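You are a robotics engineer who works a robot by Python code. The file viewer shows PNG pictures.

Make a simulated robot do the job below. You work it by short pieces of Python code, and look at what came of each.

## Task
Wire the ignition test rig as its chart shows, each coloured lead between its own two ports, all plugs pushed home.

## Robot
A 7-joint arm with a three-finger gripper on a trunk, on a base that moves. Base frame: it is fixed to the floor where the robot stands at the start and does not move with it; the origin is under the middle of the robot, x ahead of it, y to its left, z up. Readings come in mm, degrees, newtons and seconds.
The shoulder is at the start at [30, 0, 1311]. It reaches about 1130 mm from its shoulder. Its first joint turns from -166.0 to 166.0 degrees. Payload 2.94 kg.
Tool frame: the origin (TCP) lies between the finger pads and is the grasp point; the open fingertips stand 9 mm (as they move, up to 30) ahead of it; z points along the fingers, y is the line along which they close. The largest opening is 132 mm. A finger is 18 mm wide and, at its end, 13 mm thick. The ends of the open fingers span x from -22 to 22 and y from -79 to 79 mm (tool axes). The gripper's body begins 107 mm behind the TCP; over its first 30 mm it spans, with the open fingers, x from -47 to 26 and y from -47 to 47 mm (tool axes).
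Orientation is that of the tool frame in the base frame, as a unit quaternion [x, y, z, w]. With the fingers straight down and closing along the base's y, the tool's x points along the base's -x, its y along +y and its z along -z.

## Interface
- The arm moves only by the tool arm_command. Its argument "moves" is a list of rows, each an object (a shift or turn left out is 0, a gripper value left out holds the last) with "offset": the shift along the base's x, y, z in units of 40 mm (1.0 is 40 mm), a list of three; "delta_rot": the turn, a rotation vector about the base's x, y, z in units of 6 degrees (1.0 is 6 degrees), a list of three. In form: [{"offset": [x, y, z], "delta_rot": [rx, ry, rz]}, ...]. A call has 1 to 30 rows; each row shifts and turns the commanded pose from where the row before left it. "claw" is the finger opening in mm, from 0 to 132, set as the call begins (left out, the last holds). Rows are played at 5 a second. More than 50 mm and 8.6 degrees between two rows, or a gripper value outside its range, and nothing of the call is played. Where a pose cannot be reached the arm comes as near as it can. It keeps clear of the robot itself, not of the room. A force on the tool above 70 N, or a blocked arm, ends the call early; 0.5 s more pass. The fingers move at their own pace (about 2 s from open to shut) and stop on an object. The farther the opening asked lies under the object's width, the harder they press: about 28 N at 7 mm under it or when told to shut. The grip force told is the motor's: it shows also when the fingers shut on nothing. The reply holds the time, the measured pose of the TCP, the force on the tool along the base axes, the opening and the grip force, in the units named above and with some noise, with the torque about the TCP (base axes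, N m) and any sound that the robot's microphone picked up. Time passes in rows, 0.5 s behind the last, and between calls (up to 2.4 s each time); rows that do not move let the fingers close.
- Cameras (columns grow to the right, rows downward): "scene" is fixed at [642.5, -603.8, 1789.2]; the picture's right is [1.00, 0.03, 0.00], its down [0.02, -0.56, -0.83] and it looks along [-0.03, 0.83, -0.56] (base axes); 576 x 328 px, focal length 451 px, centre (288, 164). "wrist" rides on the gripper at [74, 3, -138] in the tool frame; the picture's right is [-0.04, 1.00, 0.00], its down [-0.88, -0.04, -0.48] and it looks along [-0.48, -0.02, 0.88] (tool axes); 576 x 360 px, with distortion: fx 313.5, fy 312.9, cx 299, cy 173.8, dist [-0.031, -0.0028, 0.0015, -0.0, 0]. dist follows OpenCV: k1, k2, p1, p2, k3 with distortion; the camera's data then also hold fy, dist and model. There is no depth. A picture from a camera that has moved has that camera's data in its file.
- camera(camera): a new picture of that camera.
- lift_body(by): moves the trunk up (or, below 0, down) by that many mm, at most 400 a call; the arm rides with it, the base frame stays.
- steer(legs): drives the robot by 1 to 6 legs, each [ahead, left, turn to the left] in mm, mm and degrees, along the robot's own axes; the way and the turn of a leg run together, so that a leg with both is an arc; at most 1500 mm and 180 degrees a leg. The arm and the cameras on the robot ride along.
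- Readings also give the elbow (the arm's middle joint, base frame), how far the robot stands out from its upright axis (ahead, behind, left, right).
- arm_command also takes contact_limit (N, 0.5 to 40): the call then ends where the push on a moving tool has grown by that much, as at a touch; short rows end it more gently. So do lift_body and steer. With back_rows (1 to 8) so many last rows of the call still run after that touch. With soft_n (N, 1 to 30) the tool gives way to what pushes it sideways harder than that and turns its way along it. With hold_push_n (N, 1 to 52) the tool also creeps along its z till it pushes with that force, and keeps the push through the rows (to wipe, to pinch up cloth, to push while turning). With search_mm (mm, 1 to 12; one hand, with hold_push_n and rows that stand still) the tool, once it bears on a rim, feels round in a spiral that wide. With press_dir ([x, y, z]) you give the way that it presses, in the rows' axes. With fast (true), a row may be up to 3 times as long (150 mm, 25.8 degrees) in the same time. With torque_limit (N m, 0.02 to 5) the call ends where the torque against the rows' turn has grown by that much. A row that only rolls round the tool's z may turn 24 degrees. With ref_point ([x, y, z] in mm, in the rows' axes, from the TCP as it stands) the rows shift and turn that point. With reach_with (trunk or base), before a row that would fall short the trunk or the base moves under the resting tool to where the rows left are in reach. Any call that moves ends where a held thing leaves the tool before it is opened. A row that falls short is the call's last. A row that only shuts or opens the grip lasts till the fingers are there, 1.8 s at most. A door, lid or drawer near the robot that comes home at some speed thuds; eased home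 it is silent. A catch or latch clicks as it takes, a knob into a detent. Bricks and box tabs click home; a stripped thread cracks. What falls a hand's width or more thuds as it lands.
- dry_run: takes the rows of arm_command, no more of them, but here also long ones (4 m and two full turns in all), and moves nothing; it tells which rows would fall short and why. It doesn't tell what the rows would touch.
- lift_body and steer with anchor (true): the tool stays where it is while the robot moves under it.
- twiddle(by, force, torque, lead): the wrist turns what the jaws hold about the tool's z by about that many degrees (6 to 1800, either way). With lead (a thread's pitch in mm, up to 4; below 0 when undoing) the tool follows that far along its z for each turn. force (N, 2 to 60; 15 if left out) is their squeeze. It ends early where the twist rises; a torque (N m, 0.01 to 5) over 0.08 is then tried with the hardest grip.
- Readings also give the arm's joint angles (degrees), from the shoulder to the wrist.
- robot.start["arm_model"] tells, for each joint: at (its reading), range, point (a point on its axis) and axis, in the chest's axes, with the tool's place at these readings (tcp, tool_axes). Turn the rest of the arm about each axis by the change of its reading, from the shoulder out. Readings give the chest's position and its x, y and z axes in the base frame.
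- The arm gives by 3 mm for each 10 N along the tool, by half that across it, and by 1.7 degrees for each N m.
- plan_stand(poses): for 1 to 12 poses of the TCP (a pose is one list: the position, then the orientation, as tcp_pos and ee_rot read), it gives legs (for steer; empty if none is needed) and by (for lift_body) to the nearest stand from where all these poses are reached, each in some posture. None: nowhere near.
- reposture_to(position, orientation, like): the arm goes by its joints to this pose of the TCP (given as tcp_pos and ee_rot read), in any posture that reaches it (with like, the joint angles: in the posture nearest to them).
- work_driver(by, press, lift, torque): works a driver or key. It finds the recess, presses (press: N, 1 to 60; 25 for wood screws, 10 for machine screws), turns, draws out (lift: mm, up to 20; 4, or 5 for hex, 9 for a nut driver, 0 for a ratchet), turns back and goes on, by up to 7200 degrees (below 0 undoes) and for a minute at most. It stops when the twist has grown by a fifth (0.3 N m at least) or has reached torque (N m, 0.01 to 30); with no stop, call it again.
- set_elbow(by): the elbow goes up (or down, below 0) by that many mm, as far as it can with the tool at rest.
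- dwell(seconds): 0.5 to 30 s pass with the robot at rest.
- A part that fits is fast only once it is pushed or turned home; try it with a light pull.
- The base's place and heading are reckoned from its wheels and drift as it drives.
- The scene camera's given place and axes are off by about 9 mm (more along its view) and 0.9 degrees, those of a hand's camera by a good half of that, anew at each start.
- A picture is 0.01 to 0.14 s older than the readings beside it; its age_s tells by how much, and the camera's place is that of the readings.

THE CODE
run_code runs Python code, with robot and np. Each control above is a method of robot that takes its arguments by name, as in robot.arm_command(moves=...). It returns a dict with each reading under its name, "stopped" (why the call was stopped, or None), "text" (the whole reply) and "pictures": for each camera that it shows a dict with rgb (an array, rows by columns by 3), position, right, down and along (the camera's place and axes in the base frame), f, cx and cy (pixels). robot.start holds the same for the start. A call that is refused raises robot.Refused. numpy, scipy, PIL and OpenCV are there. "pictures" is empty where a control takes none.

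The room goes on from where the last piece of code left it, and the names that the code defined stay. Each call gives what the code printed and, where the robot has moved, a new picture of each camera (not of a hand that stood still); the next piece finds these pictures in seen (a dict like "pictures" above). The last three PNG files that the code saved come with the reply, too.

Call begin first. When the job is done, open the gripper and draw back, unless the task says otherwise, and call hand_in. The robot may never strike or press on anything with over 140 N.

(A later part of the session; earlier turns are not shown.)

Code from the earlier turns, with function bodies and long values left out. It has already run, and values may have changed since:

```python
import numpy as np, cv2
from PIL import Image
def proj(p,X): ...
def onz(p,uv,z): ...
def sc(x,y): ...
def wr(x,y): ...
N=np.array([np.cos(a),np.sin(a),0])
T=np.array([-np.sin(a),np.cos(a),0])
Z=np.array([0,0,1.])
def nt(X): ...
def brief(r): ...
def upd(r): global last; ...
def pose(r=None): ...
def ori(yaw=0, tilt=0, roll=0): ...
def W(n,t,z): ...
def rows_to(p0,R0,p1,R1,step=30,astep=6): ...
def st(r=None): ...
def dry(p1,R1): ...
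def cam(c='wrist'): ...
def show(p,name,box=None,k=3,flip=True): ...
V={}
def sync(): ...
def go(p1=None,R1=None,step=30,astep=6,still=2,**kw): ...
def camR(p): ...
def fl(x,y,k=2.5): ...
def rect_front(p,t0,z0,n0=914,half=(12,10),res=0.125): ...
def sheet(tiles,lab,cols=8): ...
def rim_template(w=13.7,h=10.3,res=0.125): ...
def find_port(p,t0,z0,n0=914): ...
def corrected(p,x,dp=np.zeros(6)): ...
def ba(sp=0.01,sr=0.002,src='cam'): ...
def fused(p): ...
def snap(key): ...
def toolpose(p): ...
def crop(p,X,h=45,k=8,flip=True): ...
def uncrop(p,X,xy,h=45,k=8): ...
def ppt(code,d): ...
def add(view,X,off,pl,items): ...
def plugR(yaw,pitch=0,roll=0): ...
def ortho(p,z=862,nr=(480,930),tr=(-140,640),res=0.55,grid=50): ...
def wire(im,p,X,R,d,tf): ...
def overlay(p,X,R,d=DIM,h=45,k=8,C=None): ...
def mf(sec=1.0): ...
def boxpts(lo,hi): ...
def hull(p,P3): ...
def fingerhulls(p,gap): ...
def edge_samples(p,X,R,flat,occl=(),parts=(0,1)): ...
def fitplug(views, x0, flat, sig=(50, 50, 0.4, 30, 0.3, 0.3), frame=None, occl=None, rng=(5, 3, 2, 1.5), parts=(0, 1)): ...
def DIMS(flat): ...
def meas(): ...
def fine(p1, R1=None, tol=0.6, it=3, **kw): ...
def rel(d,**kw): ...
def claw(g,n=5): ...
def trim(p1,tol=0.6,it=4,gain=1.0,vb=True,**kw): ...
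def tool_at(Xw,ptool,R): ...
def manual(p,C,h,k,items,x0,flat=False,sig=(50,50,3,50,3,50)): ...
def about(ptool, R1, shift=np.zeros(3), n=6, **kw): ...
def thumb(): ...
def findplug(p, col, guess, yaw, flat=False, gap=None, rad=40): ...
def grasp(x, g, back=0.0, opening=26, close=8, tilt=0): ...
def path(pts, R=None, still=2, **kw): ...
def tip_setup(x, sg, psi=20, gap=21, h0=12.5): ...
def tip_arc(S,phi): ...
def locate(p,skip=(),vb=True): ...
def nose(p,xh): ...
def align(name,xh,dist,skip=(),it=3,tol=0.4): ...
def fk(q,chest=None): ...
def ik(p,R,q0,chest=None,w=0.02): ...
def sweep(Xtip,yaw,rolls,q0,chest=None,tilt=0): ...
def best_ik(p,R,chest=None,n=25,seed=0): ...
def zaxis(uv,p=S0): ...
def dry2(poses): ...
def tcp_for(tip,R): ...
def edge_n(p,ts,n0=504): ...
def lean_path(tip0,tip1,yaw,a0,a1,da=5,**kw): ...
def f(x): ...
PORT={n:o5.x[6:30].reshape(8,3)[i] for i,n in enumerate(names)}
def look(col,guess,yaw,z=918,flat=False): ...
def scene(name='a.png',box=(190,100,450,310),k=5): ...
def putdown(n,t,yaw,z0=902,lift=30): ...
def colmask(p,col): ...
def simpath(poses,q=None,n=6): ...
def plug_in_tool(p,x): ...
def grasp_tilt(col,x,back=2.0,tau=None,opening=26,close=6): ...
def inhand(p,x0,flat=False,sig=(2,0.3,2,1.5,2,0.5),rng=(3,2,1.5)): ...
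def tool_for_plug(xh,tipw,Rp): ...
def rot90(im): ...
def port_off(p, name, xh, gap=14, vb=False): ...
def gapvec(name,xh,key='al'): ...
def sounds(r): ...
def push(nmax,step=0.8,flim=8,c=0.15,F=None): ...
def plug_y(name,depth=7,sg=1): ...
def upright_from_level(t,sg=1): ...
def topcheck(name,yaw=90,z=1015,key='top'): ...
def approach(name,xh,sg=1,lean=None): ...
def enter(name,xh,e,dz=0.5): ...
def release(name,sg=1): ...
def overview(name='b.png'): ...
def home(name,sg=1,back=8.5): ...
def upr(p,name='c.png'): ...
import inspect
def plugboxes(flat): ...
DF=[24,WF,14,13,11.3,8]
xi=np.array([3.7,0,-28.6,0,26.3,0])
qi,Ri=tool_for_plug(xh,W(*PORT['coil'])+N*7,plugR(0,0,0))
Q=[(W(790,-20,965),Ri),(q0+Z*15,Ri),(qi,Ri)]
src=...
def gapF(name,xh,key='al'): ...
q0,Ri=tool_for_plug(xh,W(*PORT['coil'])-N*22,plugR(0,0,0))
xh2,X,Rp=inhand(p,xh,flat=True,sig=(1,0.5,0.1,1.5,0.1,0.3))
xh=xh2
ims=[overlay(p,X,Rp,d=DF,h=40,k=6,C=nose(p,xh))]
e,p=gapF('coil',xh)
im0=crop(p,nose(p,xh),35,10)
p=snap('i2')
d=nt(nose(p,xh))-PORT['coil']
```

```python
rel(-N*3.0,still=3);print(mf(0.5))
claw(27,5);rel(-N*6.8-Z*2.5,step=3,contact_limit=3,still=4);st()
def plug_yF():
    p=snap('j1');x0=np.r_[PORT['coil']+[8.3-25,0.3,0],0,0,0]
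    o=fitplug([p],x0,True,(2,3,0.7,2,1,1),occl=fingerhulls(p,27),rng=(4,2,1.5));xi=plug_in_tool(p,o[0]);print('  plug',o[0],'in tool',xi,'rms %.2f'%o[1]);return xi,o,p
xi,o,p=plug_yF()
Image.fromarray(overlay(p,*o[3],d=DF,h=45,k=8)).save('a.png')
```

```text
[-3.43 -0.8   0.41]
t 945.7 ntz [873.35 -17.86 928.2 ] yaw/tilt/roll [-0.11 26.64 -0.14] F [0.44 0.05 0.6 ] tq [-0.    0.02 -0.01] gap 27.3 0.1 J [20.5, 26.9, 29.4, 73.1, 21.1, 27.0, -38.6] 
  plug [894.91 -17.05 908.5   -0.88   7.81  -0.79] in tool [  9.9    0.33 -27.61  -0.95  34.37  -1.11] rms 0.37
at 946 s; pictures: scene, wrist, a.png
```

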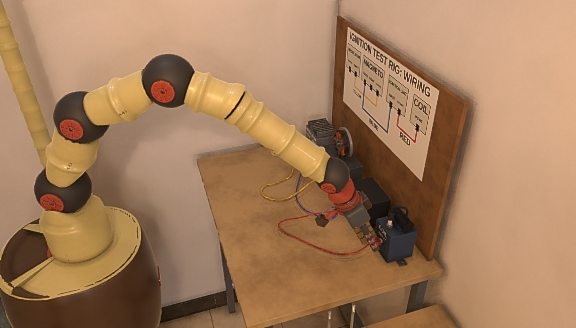

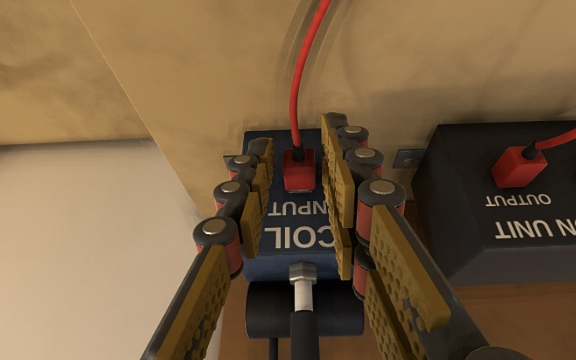

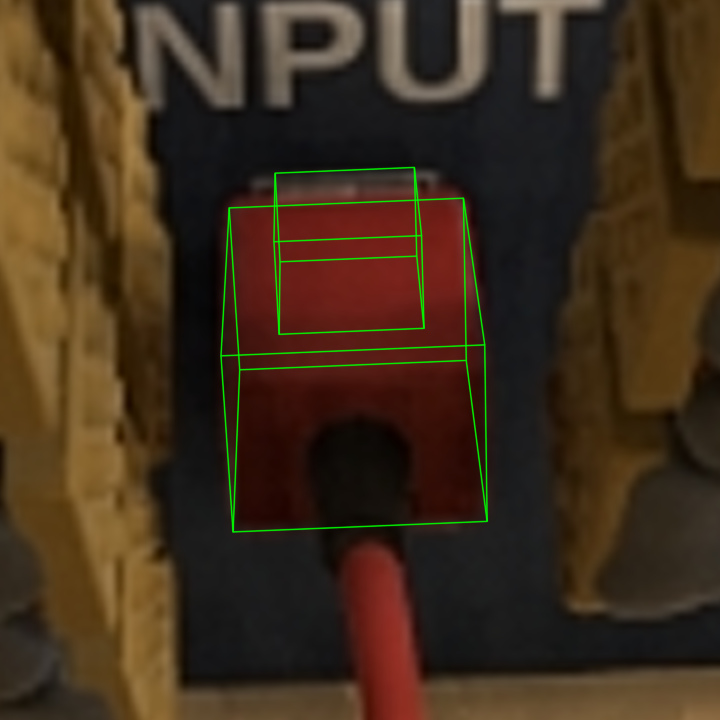

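```python
rel(T*0.3,still=2)
claw(10,6);st();F=mf(0.5);print(F)
F=push(20,flim=14.5,F=F)
p=snap('i3');Image.fromarray(crop(p,W(*PORT['coil'])-N*15,40,8)).save('a.png')
```

```text
t 948.6 ntz [873.02 -17.32 928.2 ] yaw/tilt/roll [-0.1  26.53 -0.12] F [-0.61  0.65  0.1 ] tq [0.01 0.04 0.05] gap 18.2 18.8 J [20.5, 26.9, 29.3, 73.1, 21.1, 27.1, -38.6] 
[-0.39  0.59  0.2 ]
  cmd [873.65 -16.46 929.36] at [873.11 -17.35 928.3 ] F [-3.09  1.65  0.12] tq [0.01 0.06 0.06]
  cmd [874.45 -16.21 929.36] at [873.02 -17.32 928.  ] F [-4.59  0.41  1.58] tq [ 0.03 -0.    0.02]
  cmd [875.25 -16.21 929.6 ] at [874.47 -16.25 928.3 ] F [-7.64 -1.14  0.88] tq [-0.01  0.05 -0.03]
  cmd [876.05 -16.38 929.73] at [874.57 -16.29 928.4 ] F [-7.32 -1.64 -0.19] tq [-0.01  0.15 -0.05]
  cmd [876.85 -16.63 929.73] at [874.66 -16.32 928.5 ] F [-9.27 -0.97 -0.17] tq [-0.01  0.2  -0.05]
  cmd [877.65 -16.77 929.73] at [876.04 -15.76 928.9 ] F [-9.92  0.7  -0.1 ] tq [0.03 0.18 0.06]
  cmd [878.45 -16.67 929.73] at [876.39 -15.68 928.8 ] F [-11.29   0.23   1.61] tq [0.01 0.18 0.  ]
  cmd [879.25 -16.67 929.97] at [876.61 -15.66 928.9 ] F [-12.3    0.07   0.47] tq [-0.02  0.2  -0.03]
  >> heard: snap
  cmd [880.05 -16.67 929.97] at [878.51 -15.71 928.2 ] F [-8.65  0.09  0.21] tq [-0.01  0.21 -0.02]
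  cmd [880.85 -16.67 929.97] at [878.6  -15.75 928.3 ] F [-8.84 -0.37  0.15] tq [ 0.04  0.19 -0.04]
  cmd [881.65 -16.67 929.97] at [878.73 -15.69 928.3 ] F [-9.12 -0.6  -0.27] tq [0.   0.16 0.01]
  cmd [882.45 -16.67 929.97] at [879.18 -16.49 928.9 ] F [-9.61  0.15 -0.08] tq [ 0.02  0.2  -0.02]
  cmd [883.25 -16.67 929.97] at [879.27 -16.53 929.  ] F [-11.25  -0.    -0.44] tq [-0.03  0.24  0.02]
  cmd [884.05 -16.67 929.97] at [879.31 -16.43 929.  ] F [-14.68  -1.03   1.15] tq [-0.02  0.21  0.  ]
at 962 s; pictures: scene, wrist, a.png
```

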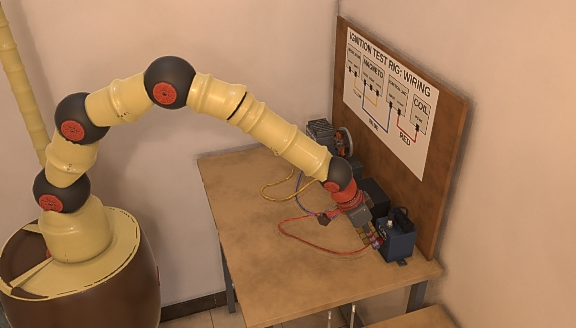

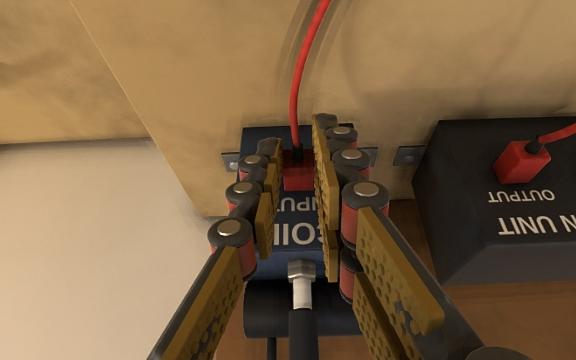

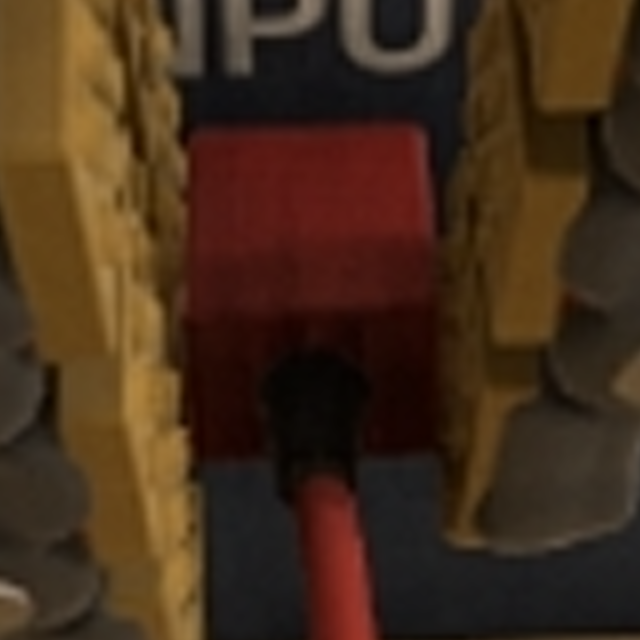

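```python
rel(-N*4.5,still=3);print(mf(0.5))
claw(30,5);rel(-N*12+Z*22,step=6,still=0,contact_limit=5);rel(-N*25+Z*60,step=12,still=1);st()
go(W(810,-17,1090),ori(0,0),step=15,astep=5,still=1)
def topcheck2(name,yaw=90,z=1015,zin=1090,off=35):
    c=PORT[name];go(W(840,c[1],zin),ori(yaw,0),claw=44,still=0);go(W(903,c[1]+np.sign(yaw)*off,z),ori(yaw,0),step=15,still=4);p=snap('top'+name)
    ns=np.arange(c[0]+12,c[0]-48,-0.125);ts=np.arange(c[1]+20,c[1]-20,-0.125);TT,NN=np.meshgrid(ts,ns)
    uv=proj(p,NN.reshape(-1,1)*N+TT.reshape(-1,1)*T+(c[2]+7)*Z).astype(np.float32).reshape(*TT.shape,2)
    im=cv2.remap(p['rgb'],uv[...,0],uv[...,1],cv2.INTER_CUBIC);print(name,nt(p['position']))
    for k_ in range(0,40,5): cv2.line(im,(0,96+k_*8),(20,96+k_*8),(255,255,255),1)
    cv2.putText(im,name,(200,460),0,0.8,(255,255,255),2)
    return im
Q=[(W(840,-17,1090),ori(-90,0)),(W(903,-72,1075),ori(-90,0))];simpath(Q);dry2(Q)
TI={}
TI['coil']=topcheck2('coil',yaw=-90,z=1075,off=55);Image.fromarray(TI['coil']).resize((640,960),Image.BICUBIC).save('a.png');st()
```

```text
[-3.75  0.01 -1.09]
t 968.4 ntz [ 843.62  -14.39 1012.  ] yaw/tilt/roll [-0.03 26.83 -0.32] F [ 0.59 -0.43  0.  ] tq [-0.01  0.    0.01] gap 30.0 0.0 J [21.3, 18.3, 27.6, 77.9, 18.6, 32.1, -36.3] 
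[18. 32. 23. 46. -0. 79. 71.] err 0.0 minJ6 75 wrist [ 840.  -17. 1358.] elbow [ 449.  118. 1395.]
[20. 55. 15. 16. -0. 94. 69.] err 0.0 minJ6 81 wrist [ 903.  -72. 1343.] elbow [ 521.   76. 1275.]
every row is in reach
coil [ 907.49    3.11 1209.93]
t 976.6 ntz [ 903.9   -72.68 1075.6 ] yaw/tilt/roll [-89.84   0.13  -0.19] F [ 0.66 -0.24 -0.4 ] tq [0.01 0.01 0.02] gap 43.9 0.0 J [20.2, 56.3, 1.9, 33.3, -0.1, 88.1, 68.5]
at 977 s; pictures: scene, wrist, a.png
```

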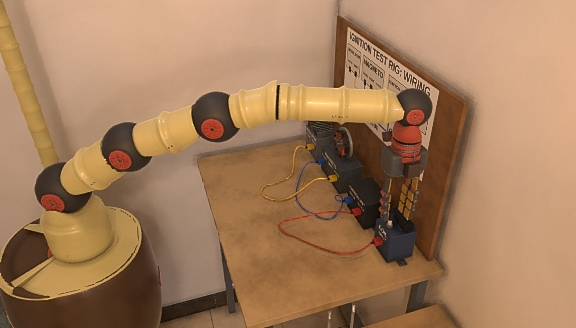

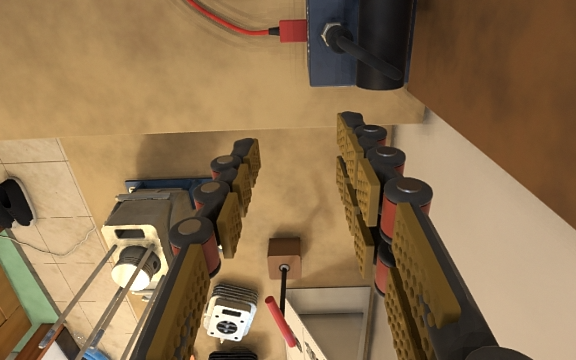

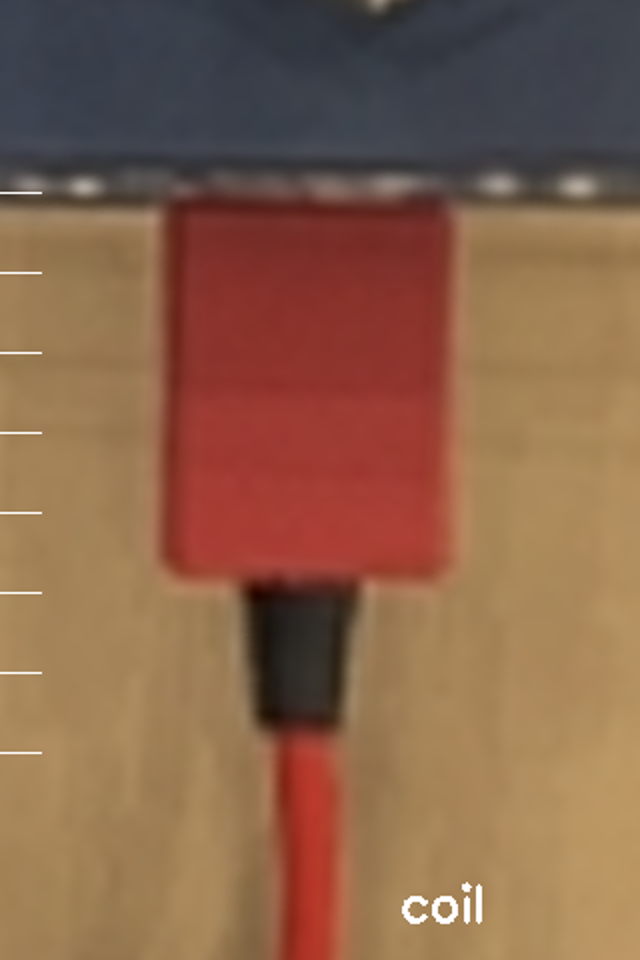

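```python
def rectplug(p,name):
    c=PORT[name]
    ns=np.arange(c[0]+12,c[0]-48,-0.15);ts=np.arange(c[1]+18,c[1]-18,-0.15);TT,NN=np.meshgrid(ts,ns)
    uv=proj(p,NN.reshape(-1,1)*N+TT.reshape(-1,1)*T+(c[2]+7)*Z).astype(np.float32).reshape(*TT.shape,2)
    im=cv2.remap(p['rgb'],uv[...,0],uv[...,1],cv2.INTER_CUBIC)
    for k_ in (0,24): cv2.line(im,(0,int((12+k_)/0.15)),(30,int((12+k_)/0.15)),(255,255,255),1)
    cv2.putText(im,name,(140,390),0,0.7,(255,255,255),2);return im
R=ori(-90,0);names=['iout','iin','charge','pulse','rin']
Q=[(W(850,-60,1110),R)]+[(W(885,PORT[k][1]-30,1110),R) for k in names];dry2(Q)
go(*Q[0],step=15,still=0)
ims=[rectplug(V['topcoil'],'coil')]
for k,(q,_) in zip(names,Q[1:]):
    r=go(q,R,step=20,still=4)
    if r['stopped']: break
    ims.append(rectplug(snap('f'+k),k))
Image.fromarray(np.hstack(ims[::-1])).save('a.png');st()
```

```text
every row is in reach
t 990.3 ntz [ 887.86  465.24 1109.1 ] yaw/tilt/roll [-89.84   0.45  -0.25] F [ 0.02 -0.22  0.  ] tq [0.02 0.   0.02] gap 43.9 0.1 J [-18.9, 46.2, 5.7, 42.4, -0.2, 85.6, 107.6]
at 990 s; pictures: scene, wrist, a.png
```

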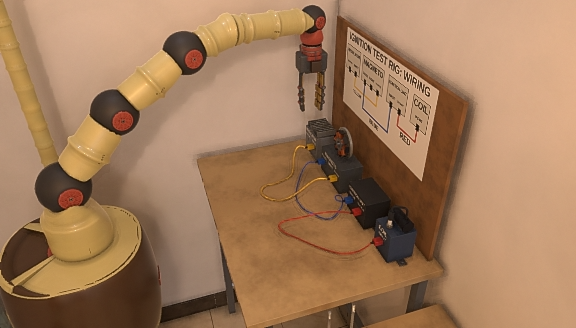

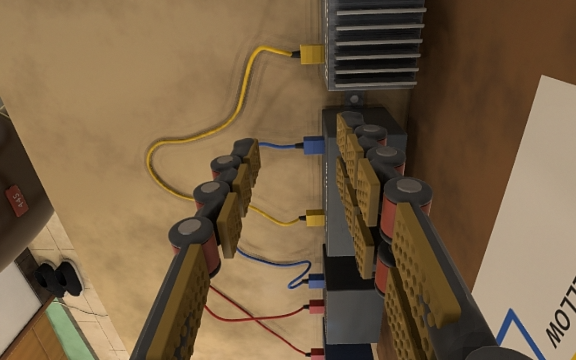

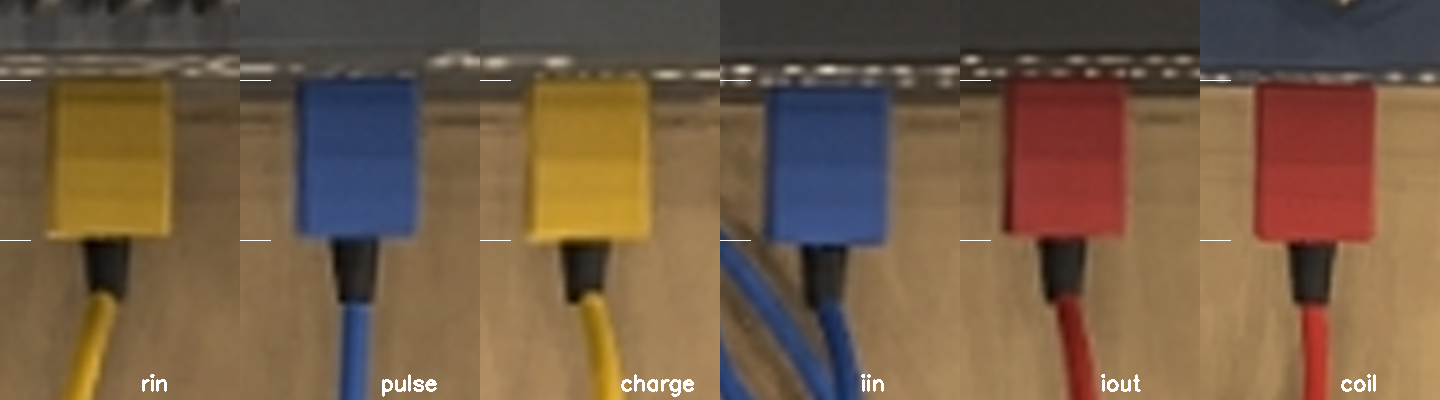

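```python
Q=[(W(780,380,1120),ori(-50,0)),(W(700,260,1120),ori(0,0)),(W(690,250,1090),ori(0,12))]
simpath(Q);dry2(Q)
for q,R in Q[:2]: go(q,R,step=20,astep=6,still=0)
go(*Q[2],step=15,astep=5,still=6,claw=132);p=snap('fin');st()
Image.fromarray(p['rgb'][::-1,::-1]).resize((1440,900),Image.BICUBIC).save('a.png')
scene('b.png',(240,15,470,290),4)
```

```text
[-15.  16.  27.  62.   0.  74.  63.] err 0.0 minJ6 74 wrist [ 780.  380. 1388.] elbow [ 383.  285. 1461.]
[-4.  4. 26. 83.  0. 67.  3.] err 0.0 minJ6 67 wrist [ 700.  260. 1388.] elbow [ 304.  238. 1509.]
[-4. -3. 27. 97. -1. 48.  3.] err 0.0 minJ6 48 wrist [ 634.  250. 1352.] elbow [ 257.  233. 1525.]
every row is in reach
t 997.8 ntz [ 693.03  249.65 1090.  ] yaw/tilt/roll [ 0.06 11.87 -0.14] F [-0.02  0.22  0.4 ] tq [ 0.02 -0.02 -0.01] gap 132.2 0.1 J [-3.8, -2.9, 26.3, 96.5, -0.9, 48.1, 3.3]
at 998 s; pictures: scene, wrist, a.png, b.png
```

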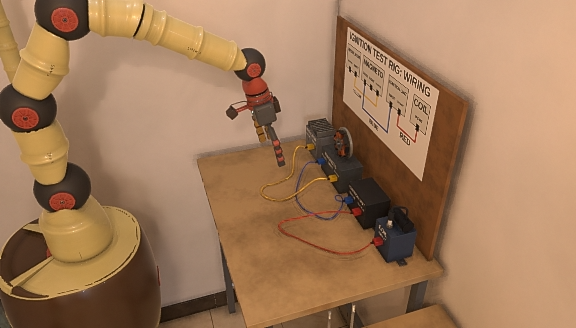

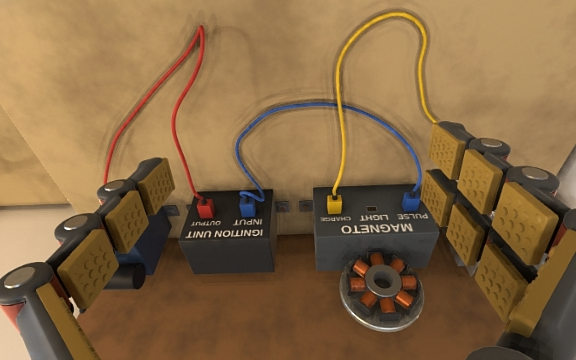

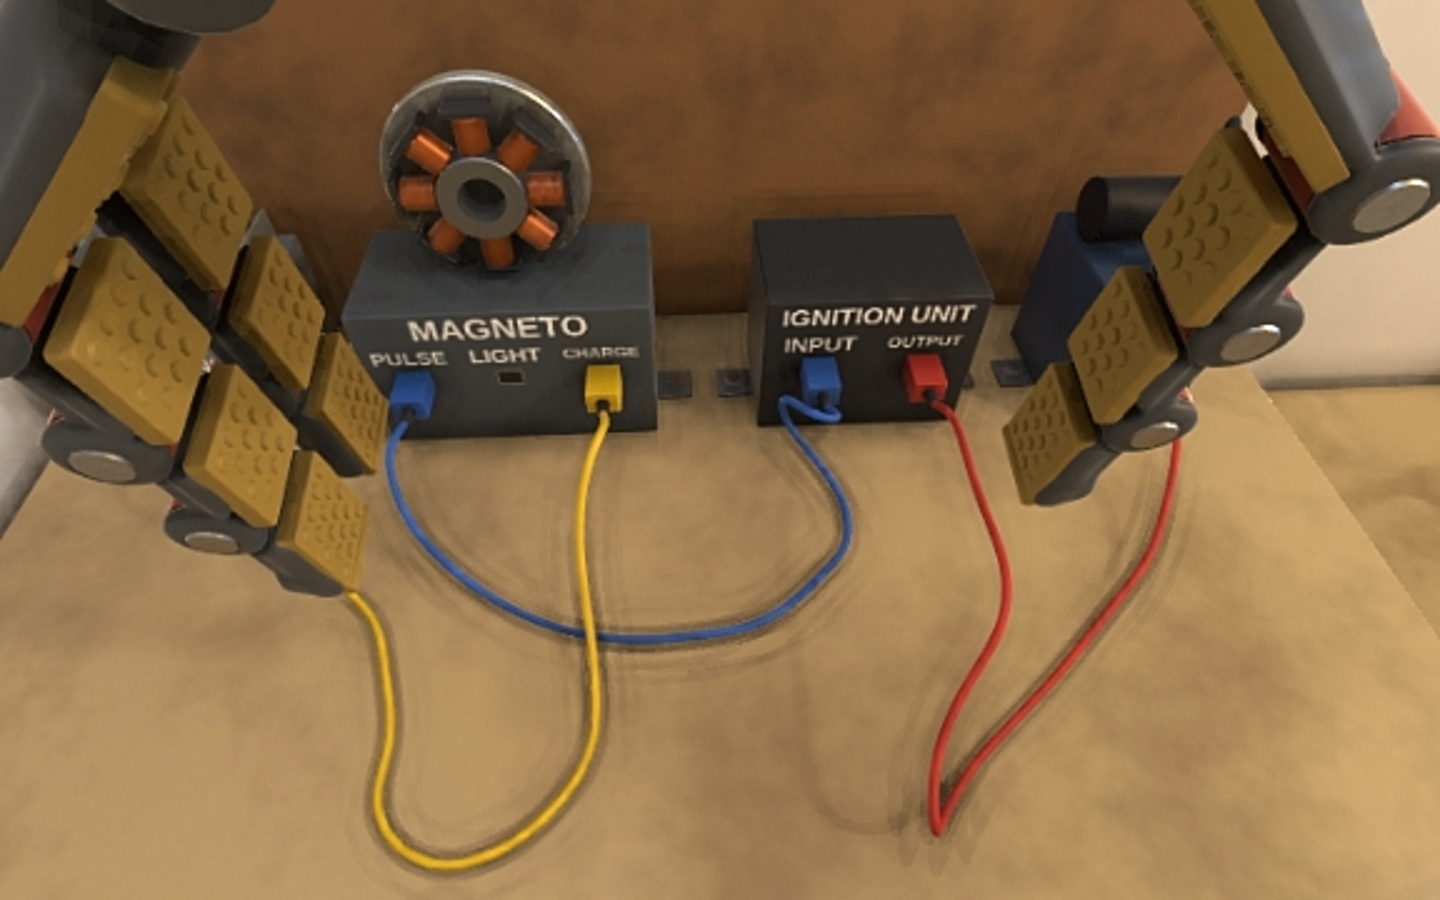

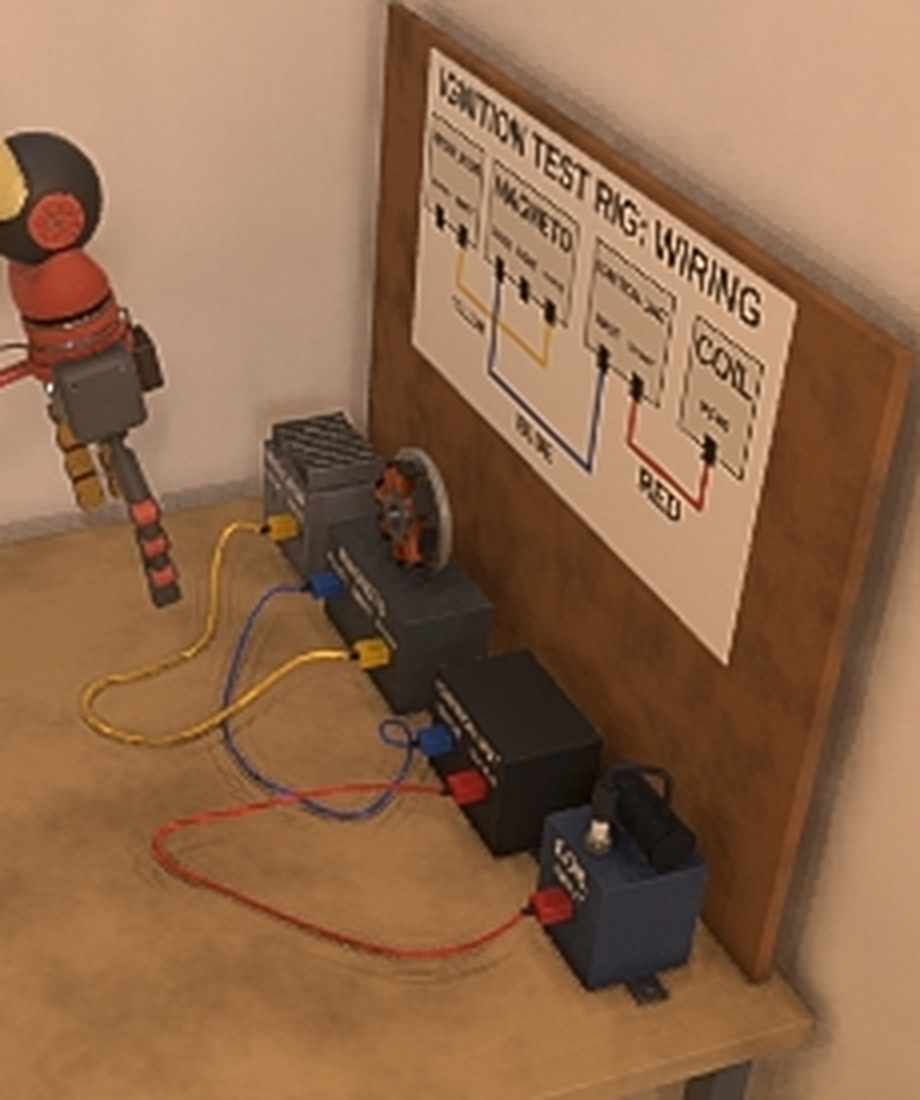

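```python
go(W(720,440,1060),ori(0,14),step=20,astep=5,still=4);p=snap('fin2')
Image.fromarray(crop(p,W(914,500,925),90,5)).save('a.png')
Q=[(W(640,260,1200),ori(0,0))];dry2(Q);go(*Q[0],step=20,astep=5,still=4);robot.dwell(seconds=3);st()
```

```text
every row is in reach
t 1004.1 ntz [ 643.97  260.24 1200.8 ] yaw/tilt/roll [ 0.08  0.19 -0.27] F [-0.09  0.03  0.7 ] tq [-0.02  0.02  0.  ] gap 132.2 0.1 J [-5.0, -2.5, 18.3, 89.6, -0.2, 74.3, 3.8]
at 1007 s; pictures: scene, wrist, a.png
```

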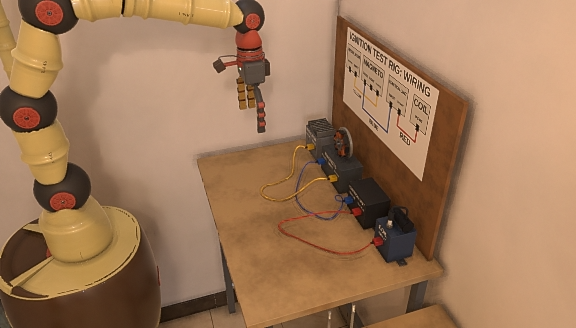

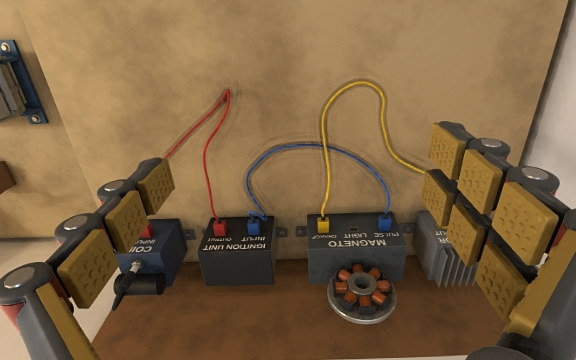

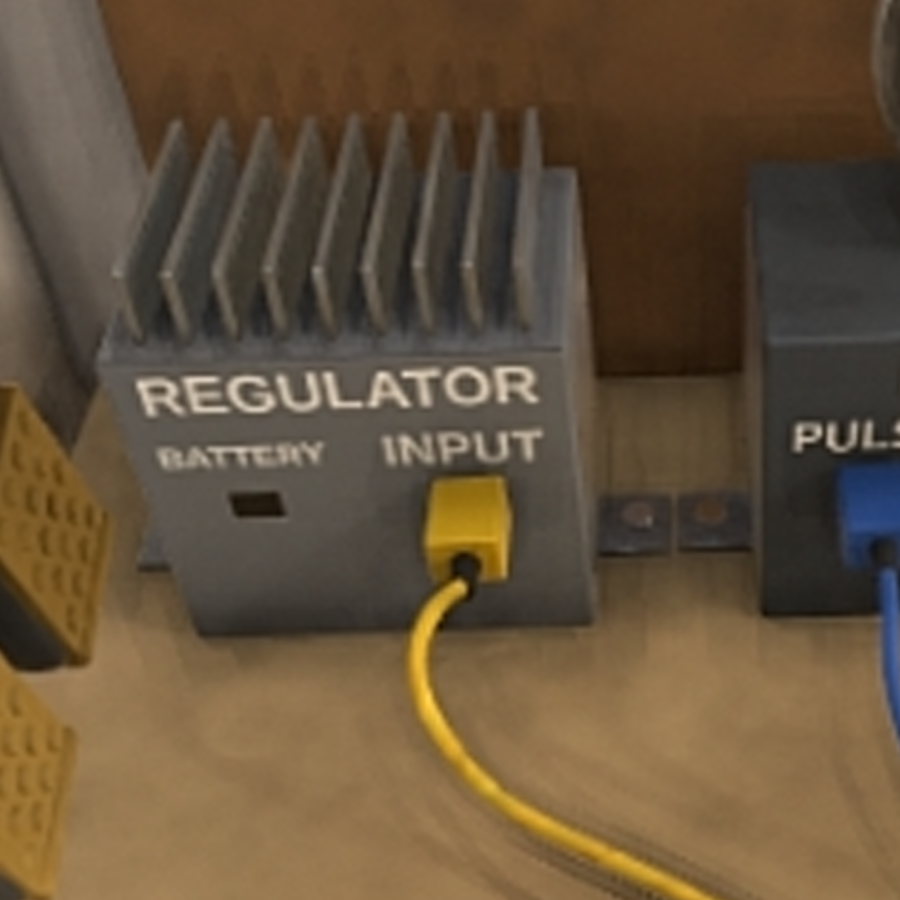

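Request:
hand_in()

```text
Handed in.
```

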